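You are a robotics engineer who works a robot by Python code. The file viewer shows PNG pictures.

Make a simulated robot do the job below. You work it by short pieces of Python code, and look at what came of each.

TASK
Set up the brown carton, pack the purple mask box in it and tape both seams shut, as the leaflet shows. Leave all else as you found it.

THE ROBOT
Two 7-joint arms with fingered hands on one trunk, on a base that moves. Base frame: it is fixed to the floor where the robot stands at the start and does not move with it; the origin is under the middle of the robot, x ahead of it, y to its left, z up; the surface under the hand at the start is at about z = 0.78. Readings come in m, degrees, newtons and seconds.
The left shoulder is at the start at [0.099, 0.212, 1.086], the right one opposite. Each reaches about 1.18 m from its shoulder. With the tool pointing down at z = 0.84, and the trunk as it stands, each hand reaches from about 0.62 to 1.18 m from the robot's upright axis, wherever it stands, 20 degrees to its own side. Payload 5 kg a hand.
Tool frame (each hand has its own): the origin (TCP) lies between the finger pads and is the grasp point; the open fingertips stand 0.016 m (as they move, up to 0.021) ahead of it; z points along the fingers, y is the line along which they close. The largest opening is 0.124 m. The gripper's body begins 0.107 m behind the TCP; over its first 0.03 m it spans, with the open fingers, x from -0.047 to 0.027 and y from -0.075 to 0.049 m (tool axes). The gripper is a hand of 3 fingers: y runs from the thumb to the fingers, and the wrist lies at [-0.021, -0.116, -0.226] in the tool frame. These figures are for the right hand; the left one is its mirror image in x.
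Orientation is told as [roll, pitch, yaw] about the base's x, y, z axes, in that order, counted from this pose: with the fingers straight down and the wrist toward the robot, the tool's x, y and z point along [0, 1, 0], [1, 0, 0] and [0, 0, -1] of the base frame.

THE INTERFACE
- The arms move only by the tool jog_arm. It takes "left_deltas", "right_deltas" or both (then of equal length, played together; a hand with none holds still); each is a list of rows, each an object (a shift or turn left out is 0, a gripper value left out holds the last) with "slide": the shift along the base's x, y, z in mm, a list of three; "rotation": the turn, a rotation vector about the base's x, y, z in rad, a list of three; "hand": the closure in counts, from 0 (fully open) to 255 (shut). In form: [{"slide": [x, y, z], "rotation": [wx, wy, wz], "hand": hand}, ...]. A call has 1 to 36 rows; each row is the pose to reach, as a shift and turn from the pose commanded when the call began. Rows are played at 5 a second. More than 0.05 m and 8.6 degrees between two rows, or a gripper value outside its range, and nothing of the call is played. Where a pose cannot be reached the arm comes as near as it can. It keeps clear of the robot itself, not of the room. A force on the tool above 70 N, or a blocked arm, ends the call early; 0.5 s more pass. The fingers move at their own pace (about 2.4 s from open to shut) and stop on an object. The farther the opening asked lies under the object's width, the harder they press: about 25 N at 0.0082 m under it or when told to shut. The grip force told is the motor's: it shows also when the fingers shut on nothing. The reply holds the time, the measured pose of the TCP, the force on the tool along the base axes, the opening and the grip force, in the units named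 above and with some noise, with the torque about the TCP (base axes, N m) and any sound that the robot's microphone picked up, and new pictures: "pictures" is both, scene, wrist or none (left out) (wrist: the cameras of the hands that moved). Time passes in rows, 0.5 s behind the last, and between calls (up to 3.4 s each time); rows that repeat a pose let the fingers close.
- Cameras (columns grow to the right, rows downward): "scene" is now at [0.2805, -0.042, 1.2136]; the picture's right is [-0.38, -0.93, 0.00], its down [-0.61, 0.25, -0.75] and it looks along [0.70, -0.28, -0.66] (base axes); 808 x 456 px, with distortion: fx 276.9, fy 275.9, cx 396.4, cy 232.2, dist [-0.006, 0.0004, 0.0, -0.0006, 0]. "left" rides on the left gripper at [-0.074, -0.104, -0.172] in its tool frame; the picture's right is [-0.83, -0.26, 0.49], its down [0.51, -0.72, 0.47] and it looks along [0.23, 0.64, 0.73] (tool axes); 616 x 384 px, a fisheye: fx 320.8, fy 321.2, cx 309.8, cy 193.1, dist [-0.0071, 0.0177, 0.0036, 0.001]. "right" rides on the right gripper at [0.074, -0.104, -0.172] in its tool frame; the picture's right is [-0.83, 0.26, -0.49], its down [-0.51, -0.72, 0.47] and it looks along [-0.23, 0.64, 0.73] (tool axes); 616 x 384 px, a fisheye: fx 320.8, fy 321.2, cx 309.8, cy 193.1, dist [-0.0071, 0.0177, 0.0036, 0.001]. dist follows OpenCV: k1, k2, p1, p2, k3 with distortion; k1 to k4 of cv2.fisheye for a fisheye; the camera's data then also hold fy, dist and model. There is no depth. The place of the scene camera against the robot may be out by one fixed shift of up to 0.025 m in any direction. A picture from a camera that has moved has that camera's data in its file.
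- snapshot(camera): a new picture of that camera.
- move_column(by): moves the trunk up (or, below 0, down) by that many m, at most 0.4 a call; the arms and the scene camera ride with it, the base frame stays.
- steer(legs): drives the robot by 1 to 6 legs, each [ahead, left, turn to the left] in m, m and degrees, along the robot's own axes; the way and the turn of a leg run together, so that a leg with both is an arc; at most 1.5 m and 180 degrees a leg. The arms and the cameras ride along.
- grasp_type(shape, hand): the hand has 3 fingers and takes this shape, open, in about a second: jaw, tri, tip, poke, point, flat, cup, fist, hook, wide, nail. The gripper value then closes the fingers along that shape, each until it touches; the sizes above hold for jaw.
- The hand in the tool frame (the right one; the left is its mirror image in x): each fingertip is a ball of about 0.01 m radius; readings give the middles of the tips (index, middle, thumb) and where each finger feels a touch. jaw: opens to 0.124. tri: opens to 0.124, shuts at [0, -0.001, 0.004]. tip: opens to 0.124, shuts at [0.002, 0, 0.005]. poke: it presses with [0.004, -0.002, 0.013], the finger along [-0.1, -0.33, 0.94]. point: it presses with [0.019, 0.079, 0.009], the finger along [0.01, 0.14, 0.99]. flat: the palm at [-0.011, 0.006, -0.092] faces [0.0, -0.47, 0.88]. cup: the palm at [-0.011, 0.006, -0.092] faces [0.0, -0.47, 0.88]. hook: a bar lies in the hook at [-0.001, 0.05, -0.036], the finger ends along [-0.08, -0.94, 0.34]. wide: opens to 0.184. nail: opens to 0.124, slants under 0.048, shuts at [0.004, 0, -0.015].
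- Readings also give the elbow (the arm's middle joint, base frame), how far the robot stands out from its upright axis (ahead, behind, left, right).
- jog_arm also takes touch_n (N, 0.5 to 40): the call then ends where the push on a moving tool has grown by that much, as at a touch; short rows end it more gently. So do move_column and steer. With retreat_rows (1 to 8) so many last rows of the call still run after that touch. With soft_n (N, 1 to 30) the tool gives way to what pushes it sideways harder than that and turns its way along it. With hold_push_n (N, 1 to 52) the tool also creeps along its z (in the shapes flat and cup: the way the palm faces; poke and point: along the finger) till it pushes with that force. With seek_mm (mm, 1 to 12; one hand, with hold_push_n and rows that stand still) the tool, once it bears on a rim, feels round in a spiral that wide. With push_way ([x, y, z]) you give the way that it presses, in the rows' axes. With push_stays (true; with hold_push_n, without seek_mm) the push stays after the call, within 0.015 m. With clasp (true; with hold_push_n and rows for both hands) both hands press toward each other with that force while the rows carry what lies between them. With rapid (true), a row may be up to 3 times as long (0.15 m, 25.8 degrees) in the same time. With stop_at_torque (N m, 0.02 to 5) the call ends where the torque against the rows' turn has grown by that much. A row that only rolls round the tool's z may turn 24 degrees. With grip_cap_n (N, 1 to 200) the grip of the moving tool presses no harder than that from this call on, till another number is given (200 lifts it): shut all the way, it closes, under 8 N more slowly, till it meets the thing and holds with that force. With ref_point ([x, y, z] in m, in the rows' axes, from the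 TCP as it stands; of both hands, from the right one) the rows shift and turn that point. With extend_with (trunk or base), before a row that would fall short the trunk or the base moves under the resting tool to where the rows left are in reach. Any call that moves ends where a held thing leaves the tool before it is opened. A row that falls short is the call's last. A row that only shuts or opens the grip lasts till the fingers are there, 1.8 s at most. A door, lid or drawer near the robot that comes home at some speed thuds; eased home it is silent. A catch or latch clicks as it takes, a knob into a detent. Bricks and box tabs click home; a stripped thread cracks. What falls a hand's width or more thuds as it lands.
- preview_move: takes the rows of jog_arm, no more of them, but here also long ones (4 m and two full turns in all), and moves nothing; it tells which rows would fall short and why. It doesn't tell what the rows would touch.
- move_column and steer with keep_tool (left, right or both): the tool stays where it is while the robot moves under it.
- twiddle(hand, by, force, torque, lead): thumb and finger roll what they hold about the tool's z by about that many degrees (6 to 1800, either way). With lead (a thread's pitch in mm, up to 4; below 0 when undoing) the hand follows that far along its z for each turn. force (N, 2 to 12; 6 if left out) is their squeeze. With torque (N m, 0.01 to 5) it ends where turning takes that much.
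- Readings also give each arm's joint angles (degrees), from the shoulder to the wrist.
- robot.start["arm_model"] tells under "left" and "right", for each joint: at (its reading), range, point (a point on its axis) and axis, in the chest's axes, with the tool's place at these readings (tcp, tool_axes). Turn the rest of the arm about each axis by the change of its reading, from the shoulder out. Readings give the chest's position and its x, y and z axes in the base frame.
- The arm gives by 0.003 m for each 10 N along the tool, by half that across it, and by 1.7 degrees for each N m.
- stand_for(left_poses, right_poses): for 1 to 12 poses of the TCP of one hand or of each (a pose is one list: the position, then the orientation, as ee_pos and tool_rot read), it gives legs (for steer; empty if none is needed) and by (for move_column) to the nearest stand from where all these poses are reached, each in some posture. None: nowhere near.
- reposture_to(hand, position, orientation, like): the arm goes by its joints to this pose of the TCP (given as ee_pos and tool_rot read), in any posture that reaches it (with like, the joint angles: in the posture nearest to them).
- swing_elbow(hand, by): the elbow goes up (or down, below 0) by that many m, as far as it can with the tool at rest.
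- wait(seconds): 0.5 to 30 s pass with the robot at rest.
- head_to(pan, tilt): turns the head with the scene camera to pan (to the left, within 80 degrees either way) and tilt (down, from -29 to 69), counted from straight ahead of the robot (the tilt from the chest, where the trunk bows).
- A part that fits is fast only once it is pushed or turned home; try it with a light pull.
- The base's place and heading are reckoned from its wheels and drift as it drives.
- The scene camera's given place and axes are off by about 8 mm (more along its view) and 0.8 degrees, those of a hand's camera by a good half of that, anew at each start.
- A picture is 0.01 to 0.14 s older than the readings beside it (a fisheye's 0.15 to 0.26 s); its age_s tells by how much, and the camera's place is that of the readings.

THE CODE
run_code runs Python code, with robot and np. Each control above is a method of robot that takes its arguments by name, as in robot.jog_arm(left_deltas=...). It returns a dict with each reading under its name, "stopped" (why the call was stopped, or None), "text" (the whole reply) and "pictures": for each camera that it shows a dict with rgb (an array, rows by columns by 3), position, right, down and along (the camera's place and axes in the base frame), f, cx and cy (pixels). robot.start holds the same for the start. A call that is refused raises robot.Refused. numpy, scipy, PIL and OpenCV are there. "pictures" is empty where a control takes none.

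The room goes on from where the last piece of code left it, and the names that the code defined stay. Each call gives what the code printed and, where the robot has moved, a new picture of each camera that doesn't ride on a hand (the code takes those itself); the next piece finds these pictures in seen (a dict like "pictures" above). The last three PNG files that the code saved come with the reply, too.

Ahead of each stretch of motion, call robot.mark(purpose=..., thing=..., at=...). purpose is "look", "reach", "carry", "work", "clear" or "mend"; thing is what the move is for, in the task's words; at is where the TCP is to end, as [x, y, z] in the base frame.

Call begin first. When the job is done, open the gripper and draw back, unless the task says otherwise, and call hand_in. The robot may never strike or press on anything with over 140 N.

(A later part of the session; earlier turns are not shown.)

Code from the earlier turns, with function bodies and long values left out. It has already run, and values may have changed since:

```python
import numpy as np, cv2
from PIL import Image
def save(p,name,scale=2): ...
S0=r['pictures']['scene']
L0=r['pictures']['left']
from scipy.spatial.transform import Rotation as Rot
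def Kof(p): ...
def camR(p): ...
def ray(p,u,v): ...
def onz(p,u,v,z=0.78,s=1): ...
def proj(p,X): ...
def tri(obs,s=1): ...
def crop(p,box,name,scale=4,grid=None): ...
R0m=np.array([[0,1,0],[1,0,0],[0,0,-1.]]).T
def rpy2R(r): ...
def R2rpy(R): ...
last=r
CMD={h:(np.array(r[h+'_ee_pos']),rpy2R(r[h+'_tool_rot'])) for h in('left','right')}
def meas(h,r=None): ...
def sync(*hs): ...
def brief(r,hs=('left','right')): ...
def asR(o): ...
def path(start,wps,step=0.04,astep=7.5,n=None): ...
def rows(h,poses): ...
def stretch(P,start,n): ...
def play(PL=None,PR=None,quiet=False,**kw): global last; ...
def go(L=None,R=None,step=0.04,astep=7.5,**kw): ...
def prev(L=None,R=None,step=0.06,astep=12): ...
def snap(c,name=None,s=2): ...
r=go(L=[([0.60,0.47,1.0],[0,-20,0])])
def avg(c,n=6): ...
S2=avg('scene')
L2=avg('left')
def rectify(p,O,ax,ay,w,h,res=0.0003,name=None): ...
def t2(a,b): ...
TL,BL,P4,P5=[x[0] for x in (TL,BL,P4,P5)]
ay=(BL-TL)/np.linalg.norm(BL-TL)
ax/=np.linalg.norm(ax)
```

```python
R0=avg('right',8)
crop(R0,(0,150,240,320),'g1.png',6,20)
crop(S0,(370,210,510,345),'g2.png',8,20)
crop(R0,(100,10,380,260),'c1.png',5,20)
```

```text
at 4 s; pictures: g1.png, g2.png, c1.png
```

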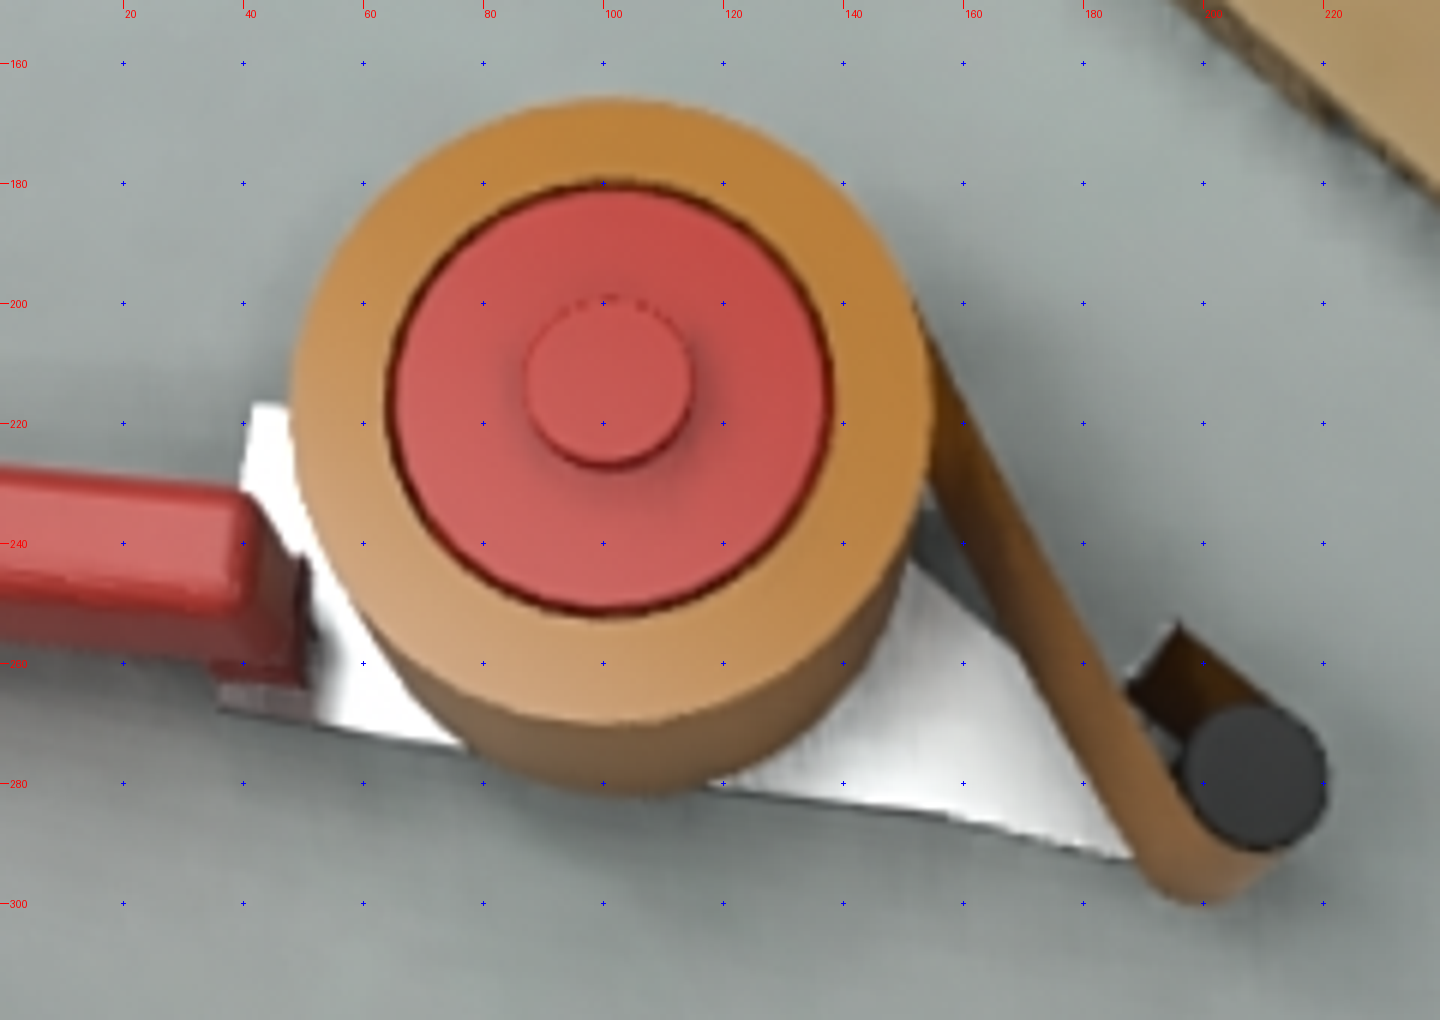

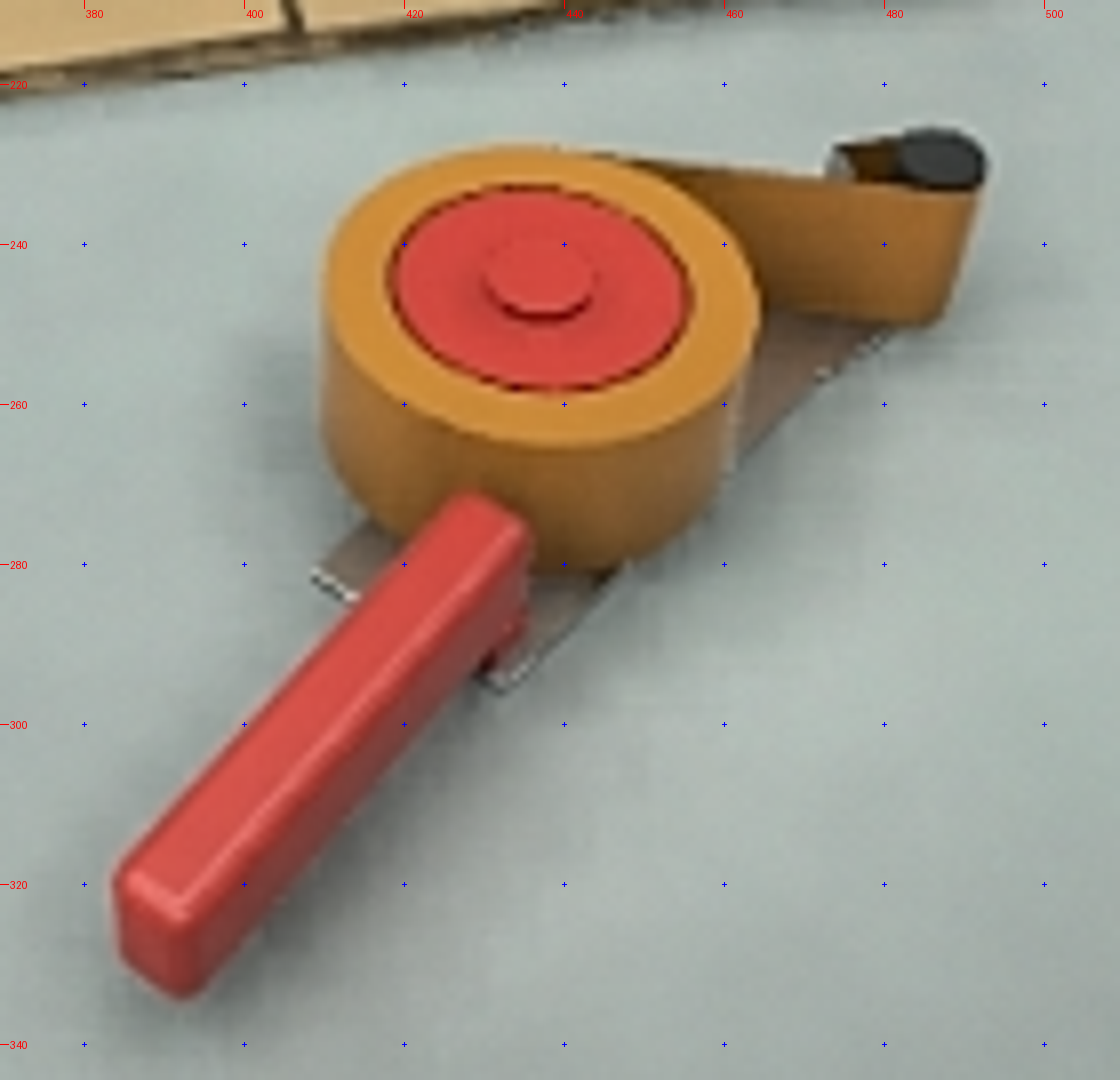

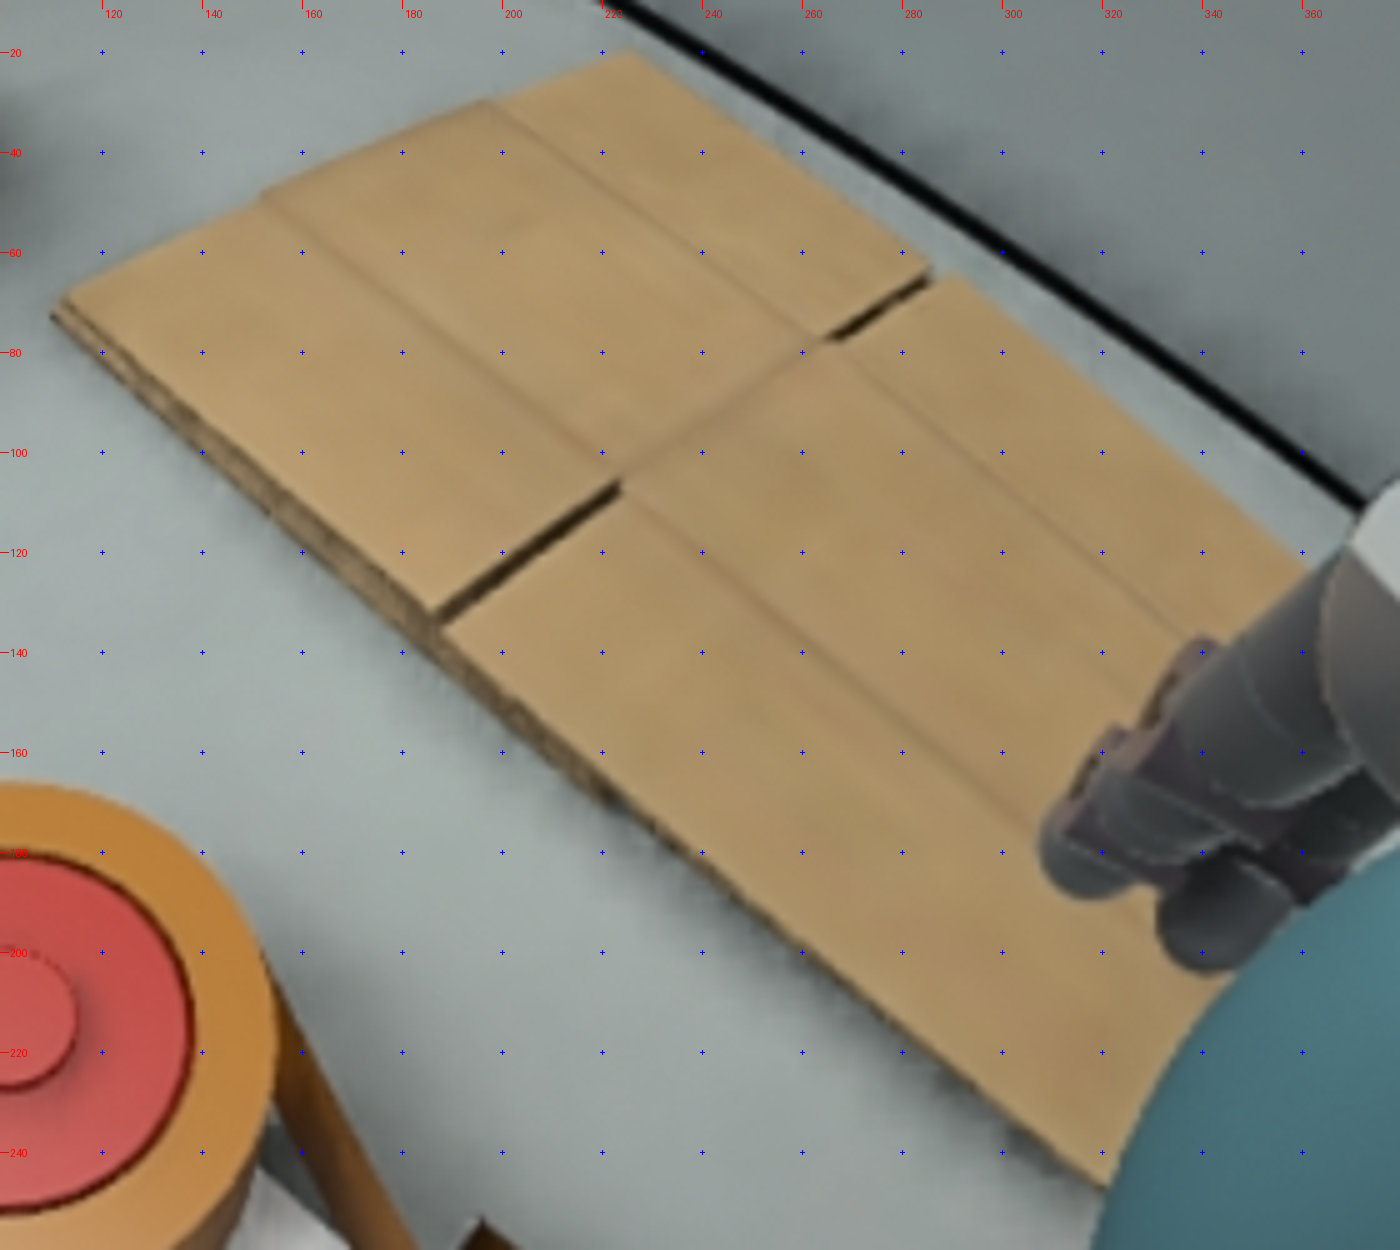

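```python
print('leg foot',onz(S0,1058,830,0.0,2),onz(S0,1428,572,0.0,2),onz(S2,528,895,0,2),onz(S2,466,850,0,2))
print('next table corner',onz(S0,1322,425,0.78,2))
for p,n in((S0,'a'),(S2,'b')):
    pass
crop(S0,(85,175,345,390),'k1.png',5.5,20)
crop(S2,(350,225,690,375),'k2.png',4.5,20)
crop(S0,(325,105,565,235),'k3.png',6,20)
```

```text
leg foot [ 0.3963 -0.6333  0.    ] [ 0.4914 -2.0122  0.    ] [0.4734 0.6697 0.    ] [0.4796 0.8388 0.    ]
next table corner [ 0.552  -0.8998  0.78  ]
at 4 s; pictures: k1.png, k2.png, k3.png
```

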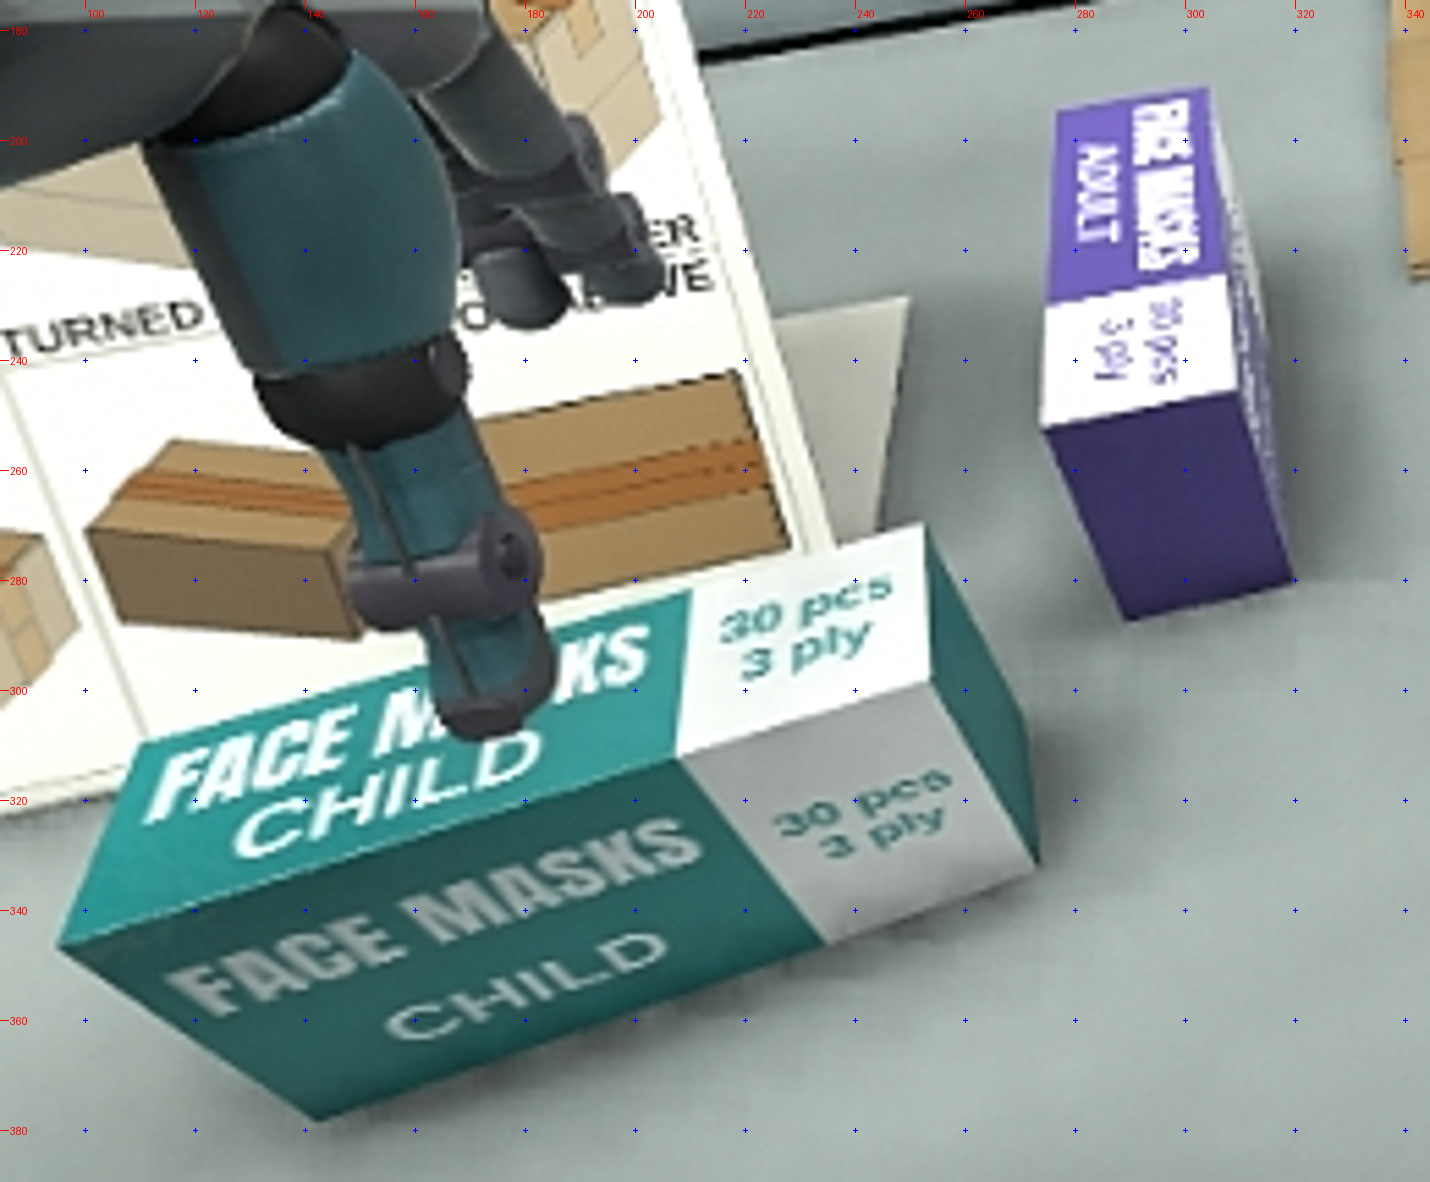

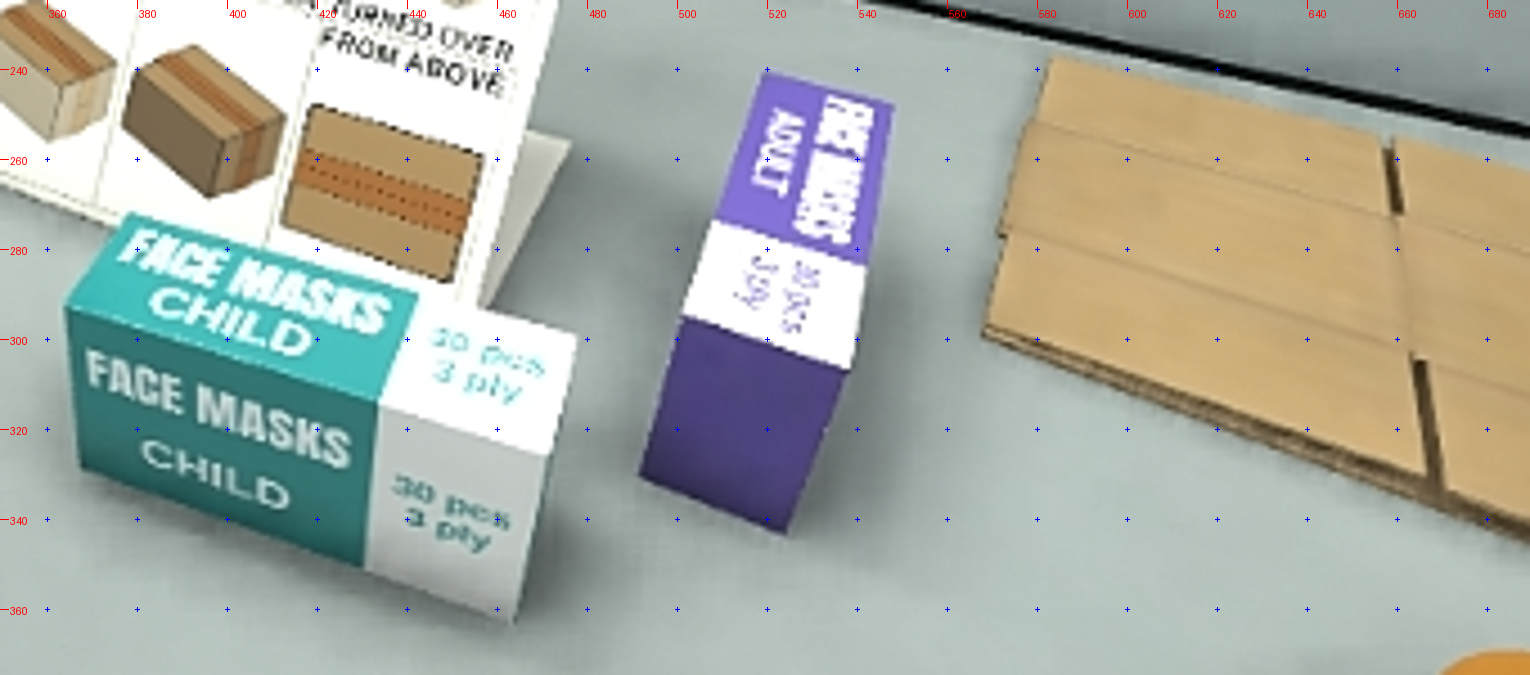

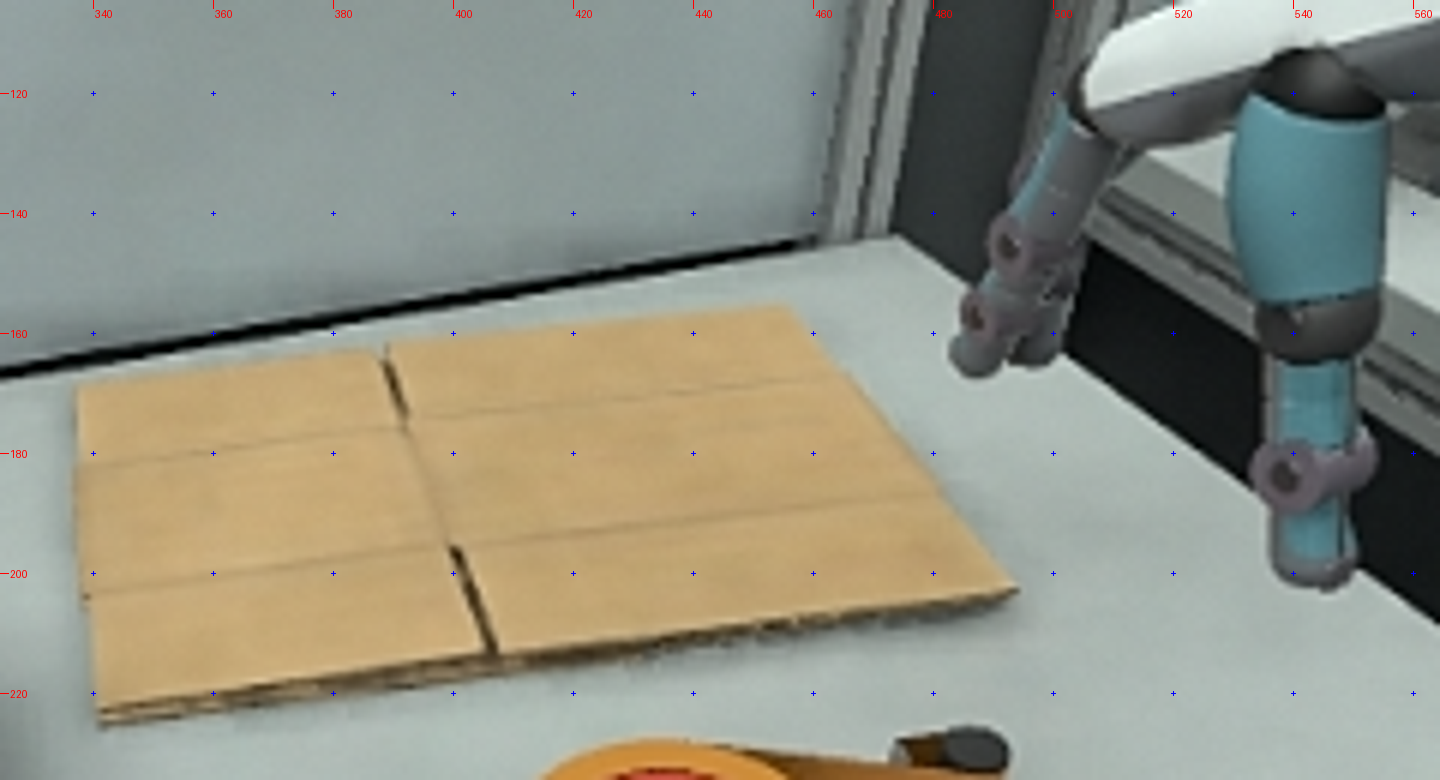

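```python
crop(L0,(340,0,616,250),'k1.png',5,20)
crop(L0,(220,170,470,384),'k2.png',5,20)
crop(L2,(480,0,616,300),'k3.png',4,20)
```

```text
at 4 s; pictures: k1.png, k2.png, k3.png
```

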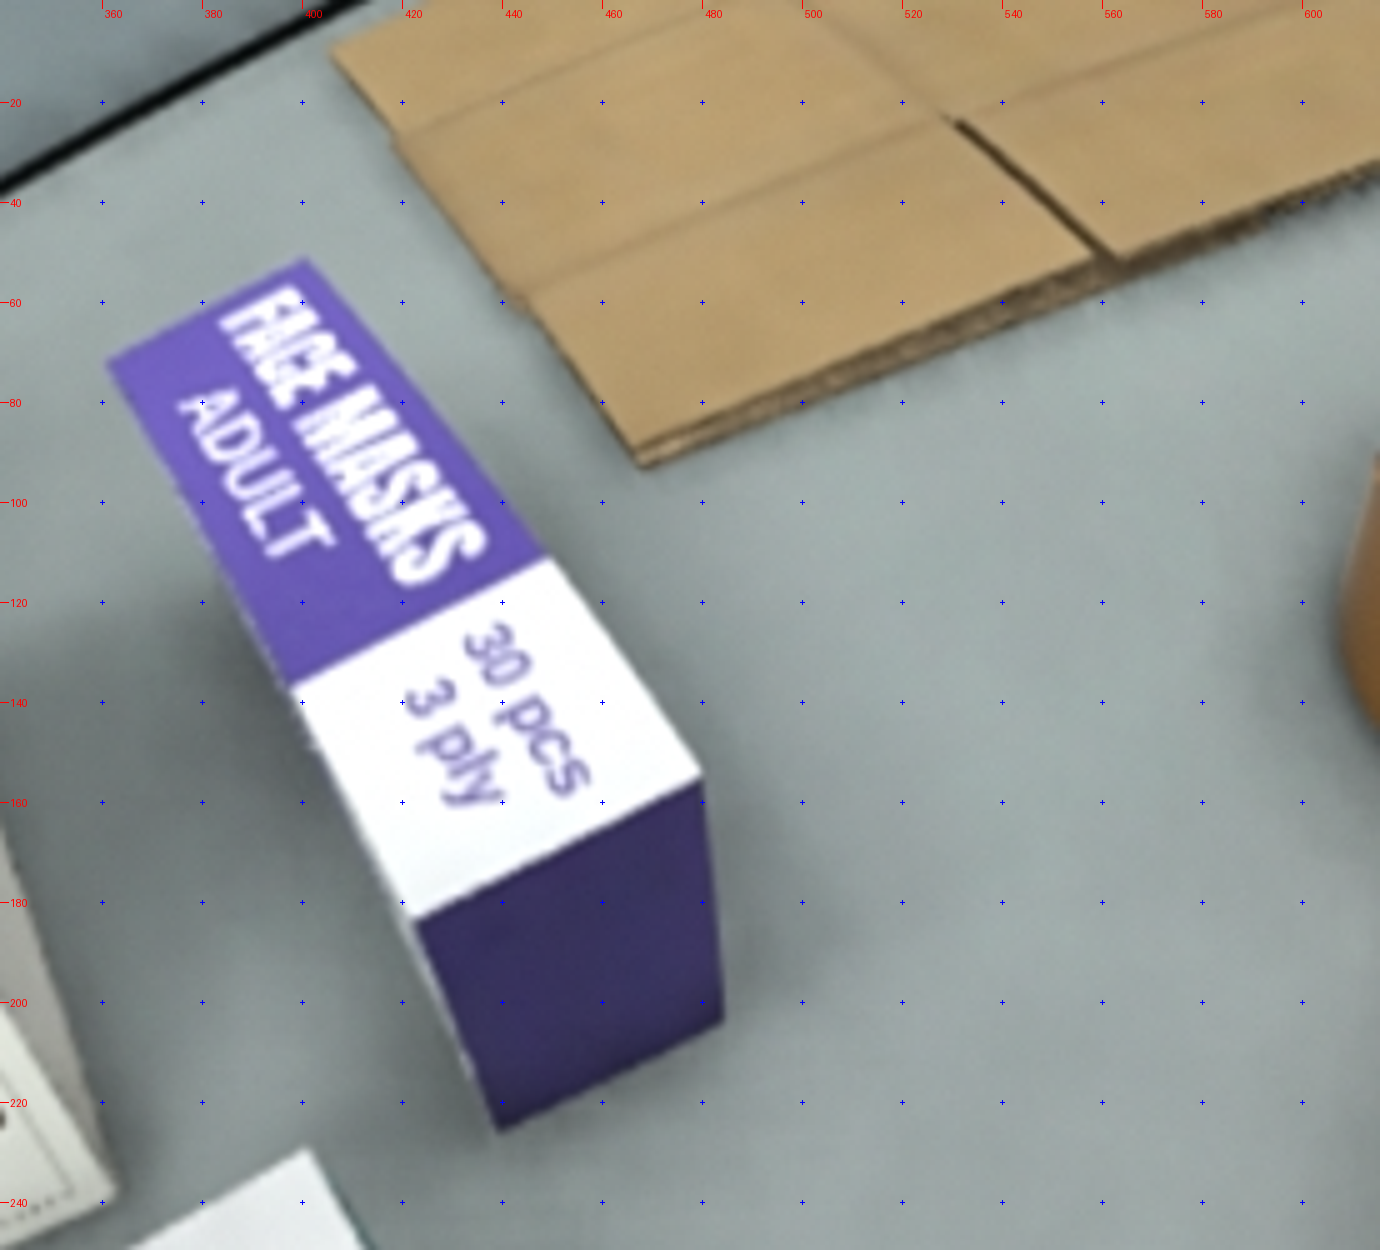

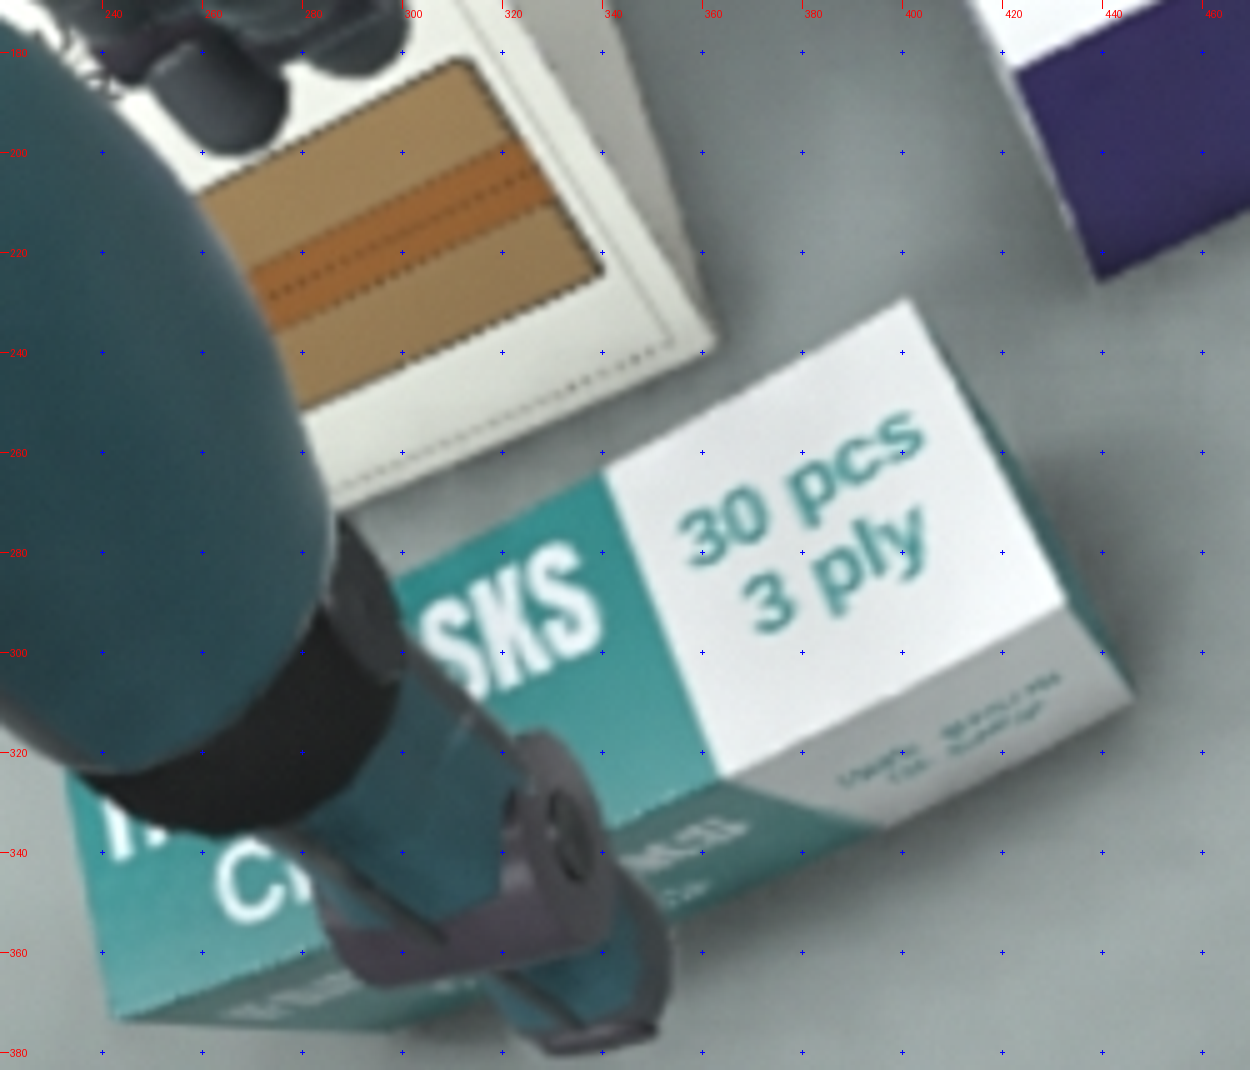

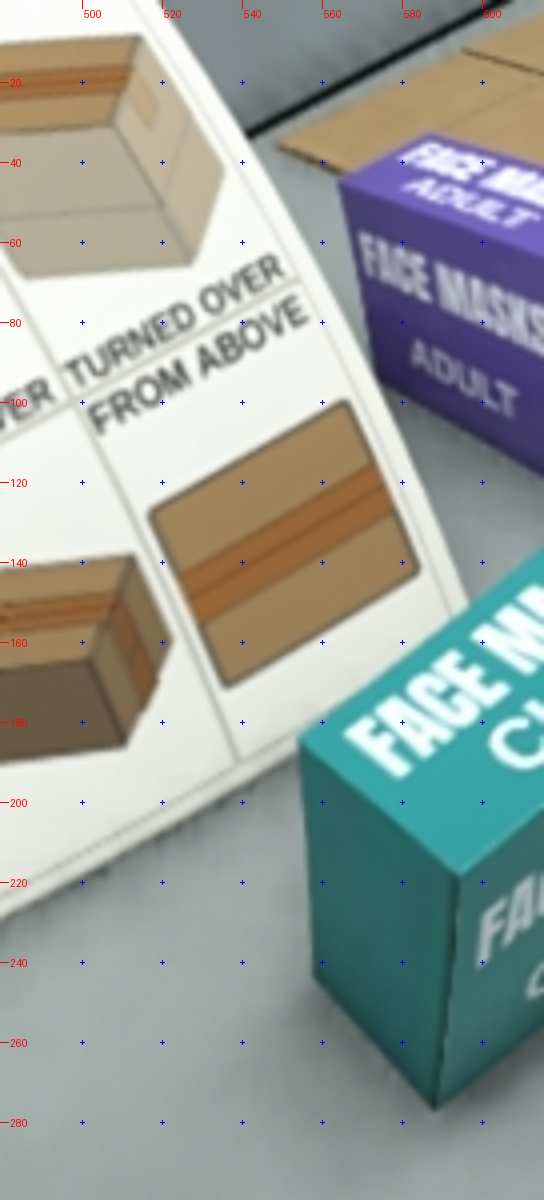

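```python
crop(R0,(0,0,130,120),'k1.png',7,20)
crop(S2,(190,130,340,260),'k2.png',7,20)
crop(S2,(580,350,808,456),'k3.png',6,20)
```

```text
at 4 s; pictures: k1.png, k2.png, k3.png
```

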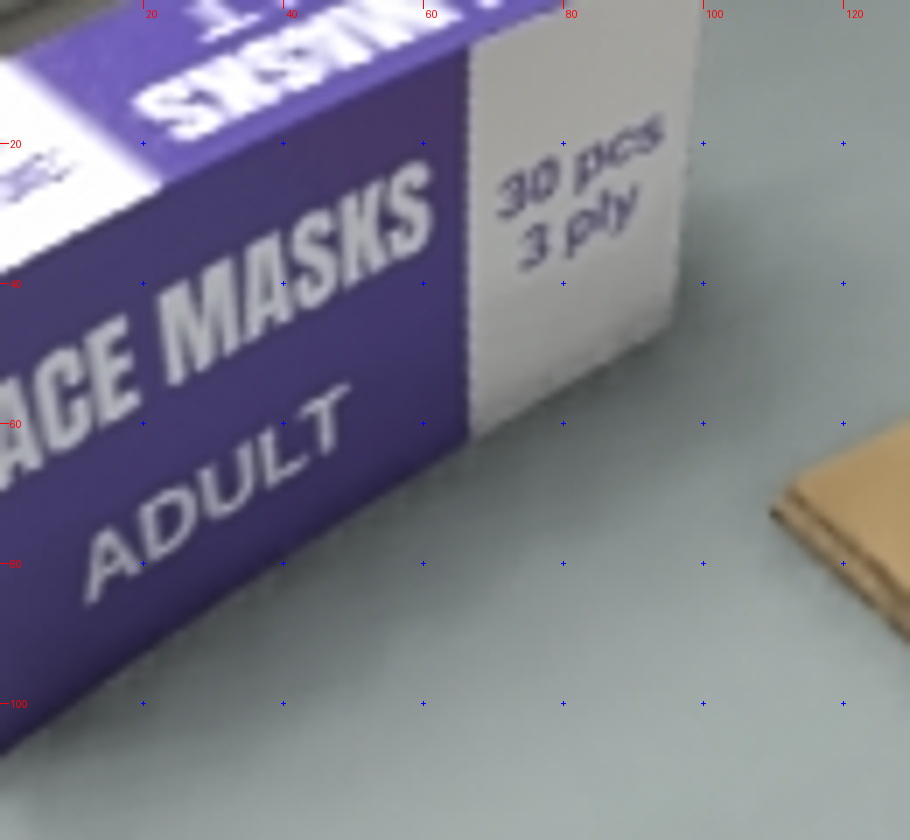

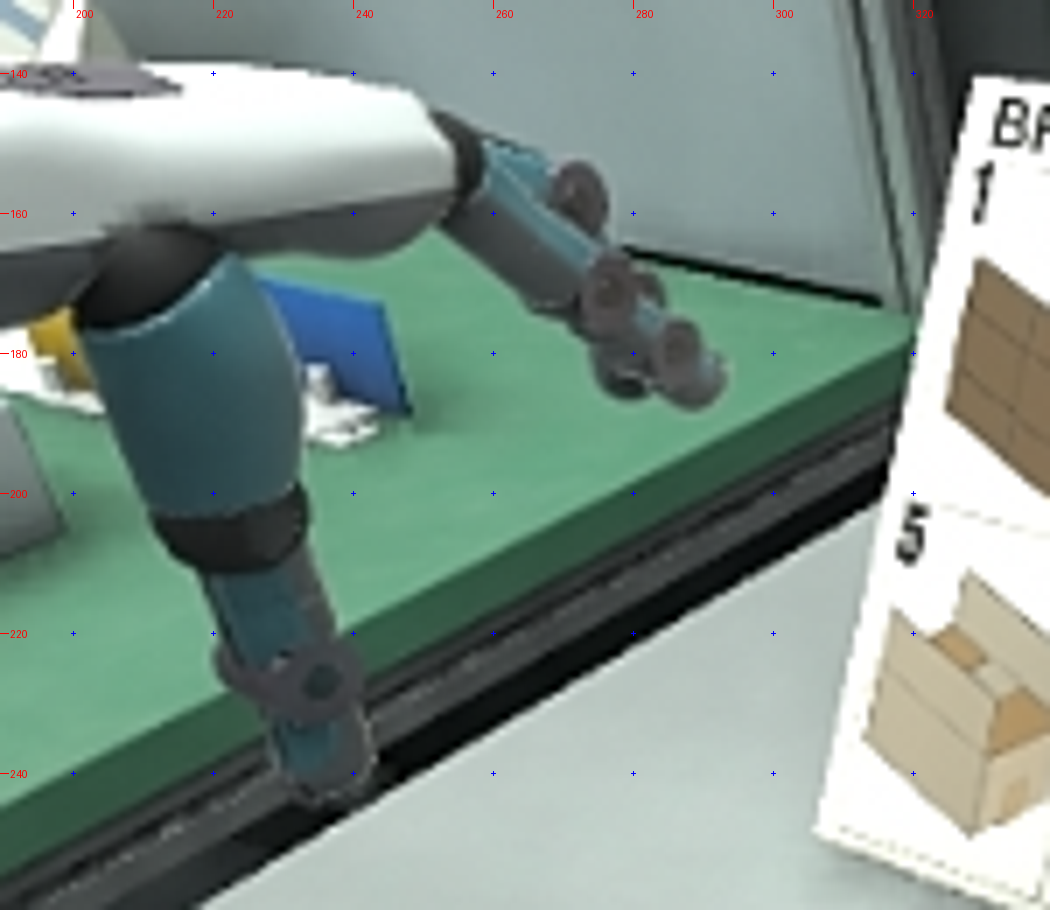

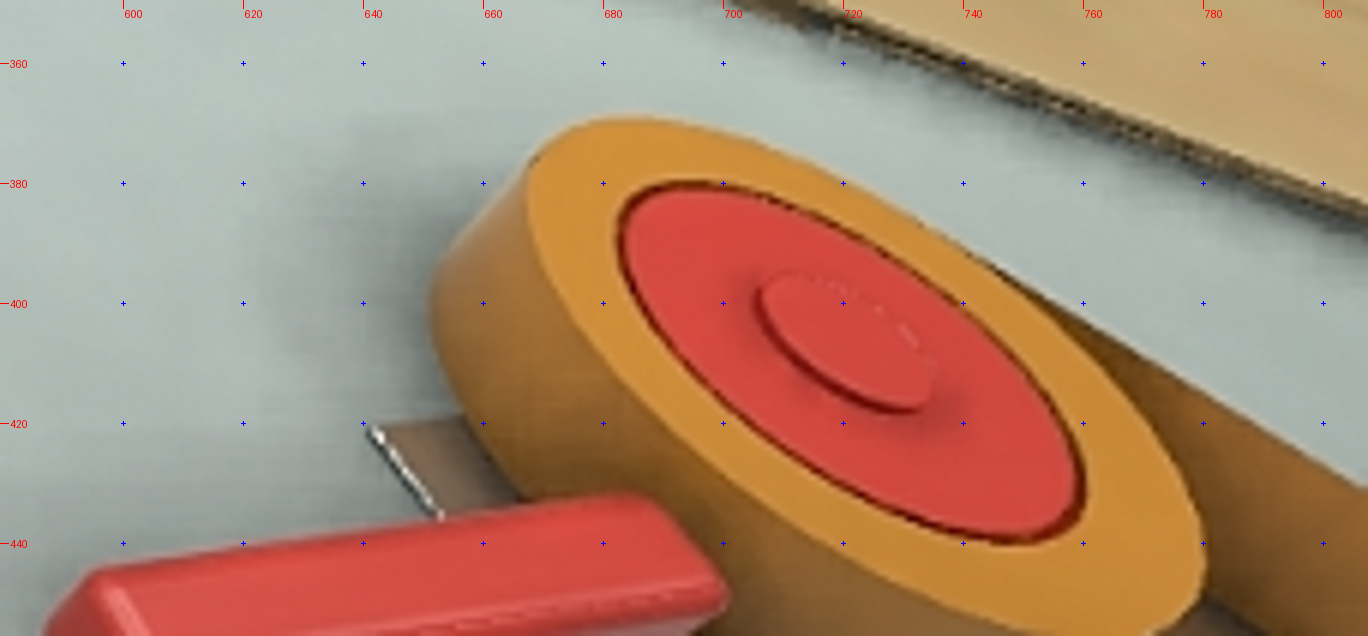

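```python
from scipy.optimize import least_squares
def cp(x0,y0,s): return lambda X,Y:(X/s+x0-0.5,Y/s+y0-0.5)
PIC={'S0':(S0,'scene'),'S2':(S2,'scene'),'L0':(L0,'left'),'L2':(L2,'left'),'R0':(R0,'right')}
OBS=[]
def add(pic,f,**pts):
    for k,v in pts.items(): OBS.append((pic,k,f(*v)))
add('S0',cp(85,175,5.5),pTnl=(1042,427),pTnr=(1236,391),pTfl=(1056,111),pTfr=(1208,87),pBnl=(1127,623),pBnr=(1295,583),pWl=(1046,305),pWr=(1226,274),
    tTnl=(56,947),tTnr=(931,679),tTfl=(141,742),tTfr=(924,522),tBnl=(316,1122),tBnr=(1039,865),tWf=(692,589),tWn=(677,757),tWb=(827,944),lfTR=(738,370),lfBR=(789,548),lfS=(909,296))
add('S2',cp(350,225,4.5),pTnl=(681,315),pTnr=(850,371),pTfl=(762,70),pTfr=(895,104),pBnl=(638,475),pBnr=(788,536),pWl=(714,218),pWr=(867,266),
    tTnl=(64,305),tTnr=(547,456),tTfl=(128,211),tTfr=(577,336),tBnl=(80,468),tBnr=(514,626),tWf=(418,292),tWn=(379,400),tWb=(364,570),lfTR=(483,154),lfBR=(450,284),lfTL=(312,104),lfBL=(281,224),lfS=(571,143),
    cNL=(986,323),cNLb=(981,336),cFL=(1051,56),sN=(1418,356),sF=(1399,215),sNe=(1436,477))
add('S0',cp(325,105,6),cNL=(97,708),cNLb=(98,727),cFL=(76,385),sN=(455,546),sF=(405,423),sNe=(492,652),cNR=(1019,588),cFR=(787,304))
add('L0',cp(340,0,5),pTnl=(414,918),pTnr=(703,774),pTfl=(105,361),pTfr=(305,256),pBnl=(497,1135),pBnr=(725,1020),pWl=(288,688),pWr=(552,556),cNL=(634,447),cNLb=(642,471),cFL=(328,49),sN=(955,121),sNe=(1108,256))
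add('L0',cp(220,170,5),tTnl=(111,1020),tTnr=(1065,603),tTfr=(907,296),tBnr=(1136,699),tWf=(603,469),tWn=(723,779),tWb=(884,830),lfTR=(467,57),lfBR=(604,271))
add('L2',cp(480,0,4),pTfl=(337,182),pTfr=(430,132),cFL=(274,146),lfTR=(346,400),lfBR=(420,572),lfTL=(149,512),lfBL=(227,689),tTnl=(460,876),tTfl=(297,738),tBnl=(436,1112))
add('R0',cp(100,10,5),cNL=(62,296),cNLb=(48,318),cFL=(631,49),sN=(621,484),sF=(828,342),sNe=(436,620))
add('R0',cp(0,0,7),pWr=(163,186))
add('R0',cp(0,150,6),hub=(609,378),rol=(1255,778),plA=(253,402),plB=(217,711))
add('S0',cp(370,210,8),hub=(541,277),rol=(940,160),plA=(312,572),plB=(503,692))
add('S2',cp(580,350,6),hub=(848,340),plA=(372,427))
# fingertips
KNOWN={}
def tipsW(r,h): p,R=meas(h,r); return [p+R@np.array(t) for t in r[h+'_fingertips']]
a=tipsW(robot.start,'left'); b=tipsW(robot.start,'right'); c=tipsW(last,'left')
KNOWN.update(li0=a[0],lm0=a[1],ri0=b[0],rm0=b[1],li2=c[0],lm2=c[1])
add('S0',cp(85,175,5.5),li0=(630,272),lm0=(530,294))
add('S0',cp(325,105,6),ri0=(976,354),rm0=(1038,343))
add('S2',cp(190,130,7),li2=(695,378),lm2=(625,370))
add('L0',cp(220,170,5),li0=(357,22),lm0=(236,103))
add('R0',cp(100,10,5),ri0=(1090,848),rm0=(1208,922))
CAL={'scene':np.zeros(9),'left':np.zeros(6),'right':np.zeros(6)}
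def fix(p,cam,cal=None,odo=None):
    c=(cal or CAL)[cam]; q=dict(p); R=camR(p); pos=np.array(p['position'])+R@c[:3]
    if cam=='scene': pos=pos+c[6:9]
    R=R@Rot.from_rotvec(c[3:6]).as_matrix()
    if odo is not None:
        Rz=Rot.from_rotvec([0,0,odo[2]]).as_matrix(); pos=Rz@pos+[odo[0],odo[1],0]; R=Rz@R
    q.update(position=pos,right=R[:,0],down=R[:,1],along=R[:,2]); return q
LEVEL={'tab':['pBnl','pBnr','tBnl','tBnr','tWb','cNLb'],'pt':['pTnl','pTnr','pTfl','pTfr','pWl','pWr'],'tt':['tTnl','tTnr','tTfl','tTfr','tWf','tWn']}
ZFIX={}
def bundle(verbose=True):
    global CAL,PTS,ODO
    names=sorted({k for _,k,_ in OBS if k not in KNOWN and sum(1 for o in OBS if o[1]==k)>1})
    X0=np.array([tri([(PIC[p][0],*uv) for p,k,uv in OBS if k==n])[0] for n in names])
    ng=max([v[2] for v in PIC.values() if len(v)>2]+[0])
    def un(x): return {'scene':x[:9],'left':x[9:15],'right':x[15:21]},x[21:21+3*ng].reshape(-1,3),dict(zip(names,x[21+3*ng:].reshape(-1,3)))
    def res(x,det=False):
        cal,odo,P=un(x); P.update(KNOWN); o=[]; D=[]
        for pn,v in PIC.items():
            q=fix(v[0],v[1],cal,odo[v[2]-1] if len(v)>2 and v[2] else None); oo=[(k,uv) for p,k,uv in OBS if p==pn and k in P]
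            if not oo: continue
            e=proj(q,[P[k] for k,_ in oo])-np.array([uv for _,uv in oo]); w=np.array([1.0 if k in KNOWN else 0.5 for k,_ in oo])
            o+=list((e/w[:,None]).ravel()); D+=[(pn,k,ee.round(1)) for (k,_),ee in zip(oo,e) if np.abs(ee).max()>1]
        for g,ks in LEVEL.items():
            z=np.array([P[k][2] for k in ks if k in P]); o+=list((z-ZFIX.get(g,z.mean()))/0.0007)
        o+=list(cal['scene']/np.r_[[.005,.005,.01],[.009]*3,[.012]*3])
        for h in('left','right'): o+=list(cal[h]/np.r_[[.003,.003,.005],[.005]*3])
        o+=list((odo/[.01,.01,.01]).ravel())
        return D if det else np.array(o)
    s=least_squares(res,np.r_[np.zeros(21+3*ng),X0.ravel()],loss='soft_l1',x_scale=0.01)
    CAL,ODO,PTS=un(s.x)
    if verbose:
        print(CAL,ODO,'cost',s.cost,len(s.fun)); print(res(s.x,True))
        for k in names: print(k,PTS[k])
bundle()
```

```text
{'scene': array([-0.0028, -0.0013,  0.0024,  0.0079,  0.    ,  0.0114, -0.0067,  0.0053,  0.0022]), 'left': array([-0.0005,  0.0041,  0.0059, -0.0008,  0.0047, -0.0019]), 'right': array([ 0.0064, -0.    , -0.0068, -0.003 ,  0.0049,  0.0044])} [] cost 34.92454026892411 265
[('S0', 'lm0', array([0.1, 1.4])), ('S2', 'li2', array([-0.4,  1.2])), ('S2', 'lm2', array([0.1, 1. ])), ('L2', 'cFL', array([ 1.4, -1.2]))]
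cFL [ 1.1072 -0.1681  0.7865]
cNL [ 0.8261 -0.1114  0.7874]
cNLb [ 0.8218 -0.1102  0.7812]
hub [ 0.6201 -0.2627  0.8367]
lfBL [0.7324 0.2197 0.8127]
lfBR [0.7253 0.1309 0.8117]
lfS [0.9    0.0999 0.7817]
lfTL [0.7648 0.2165 0.8673]
lfTR [0.757  0.1281 0.8668]
pBnl [0.6735 0.0317 0.7811]
pBnr [ 0.6678 -0.0281  0.781 ]
pTfl [0.8648 0.0127 0.8785]
pTfr [ 0.8591 -0.0472  0.8786]
pTnl [0.6739 0.0315 0.8787]
pTnr [ 0.6678 -0.0279  0.8787]
pWl [0.736  0.026  0.8789]
pWr [ 0.729  -0.0343  0.8792]
plA [ 0.5954 -0.1902  0.7831]
plB [ 0.5467 -0.2178  0.7799]
rol [ 0.6196 -0.3836  0.8341]
sF [ 0.9879 -0.3142  0.7942]
sN [ 0.871  -0.2905  0.7939]
sNe [ 0.79   -0.2737  0.7941]
tBnl [0.5836 0.2557 0.7811]
tBnr [0.585  0.0667 0.7811]
tTfl [0.6435 0.2569 0.879 ]
tTfr [0.6456 0.0674 0.879 ]
tTnl [0.5838 0.2563 0.8792]
tTnr [0.5853 0.0671 0.8788]
tWb [0.5841 0.1268 0.7812]
tWf [0.6447 0.1285 0.879 ]
tWn [0.5846 0.1274 0.8792]
at 4 s; pictures: none, as the robot has not moved
```

```python
def top(p,x0,x1,y0,y1,z,name=None,res=0.0004,grid=0.02,marks=()):
    """top view: x up, y left"""
    im=rectify(p,[x1,y1,z],[0,-1,0],[-1,0,0],y1-y0,x1-x0,res)
    from PIL import ImageDraw
    I=Image.fromarray(im); d=ImageDraw.Draw(I)
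    for x in np.arange(np.ceil(x0/grid)*grid,x1,grid):
        d.text((2,(x1-x)/res-5),'%.2f'%x,fill=(255,0,0))
        for y in np.arange(np.ceil(y0/grid)*grid,y1,grid):
            X,Y=(y1-y)/res,(x1-x)/res; d.line([(X-2,Y),(X+2,Y)],fill=(0,0,255)); d.line([(X,Y-2),(X,Y+2)],fill=(0,0,255))
    for y in np.arange(np.ceil(y0/grid)*grid,y1,grid): d.text(((y1-y)/res-12,2),'%.2f'%y,fill=(255,0,0))
    if name: I.save(name)
    return I
S0c=fix(S0,'scene'); R0c=fix(R0,'right'); S2c=fix(S2,'scene'); L0c=fix(L0,'left')
top(R0c,0.50,0.72,-0.43,-0.12,0.833,'k1.png',0.00022)
top(S0c,0.46,0.72,-0.43,-0.06,0.822,'k2.png',0.00027)
f=cp(325,105,6)
for n,uv,z in (('cNR',(1019,588),0.794),('cFR',(787,304),0.794),('creaseNR',(938,493),0.794),('creaseFR',(848,377),0.794),('creaseNL',(80,597),0.786),('creaseFL',(75,466),0.786),('sFe',(386,346),0.794)):
    print(n,onz(S0c,*f(*uv),z))
for n,(u,v) in dict(tabNR=(1380,602),tabFR=(948,289),tabN=(640,911),tabF=(430,372),tabF2=(922,291)).items(): print(n,onz(S0c,u,v,0.781,2))
```

```text
cNR [ 0.7403 -0.5065  0.794 ]
cFR [ 1.0274 -0.5658  0.794 ]
creaseNR [ 0.8211 -0.5216  0.794 ]
creaseFR [ 0.9381 -0.5481  0.794 ]
creaseNL [ 0.9105 -0.1237  0.786 ]
creaseFL [ 1.0254 -0.1487  0.786 ]
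sFe [ 1.0705 -0.3352  0.794 ]
tabNR [ 0.3488 -0.6518  0.781 ]
tabFR [ 1.1045 -0.6959  0.781 ]
tabN [0.3881 0.0259 0.781 ]
tabF [1.162 0.196 0.781]
tabF2 [ 1.1163 -0.6455  0.781 ]
at 4 s; pictures: k1.png, k2.png
```

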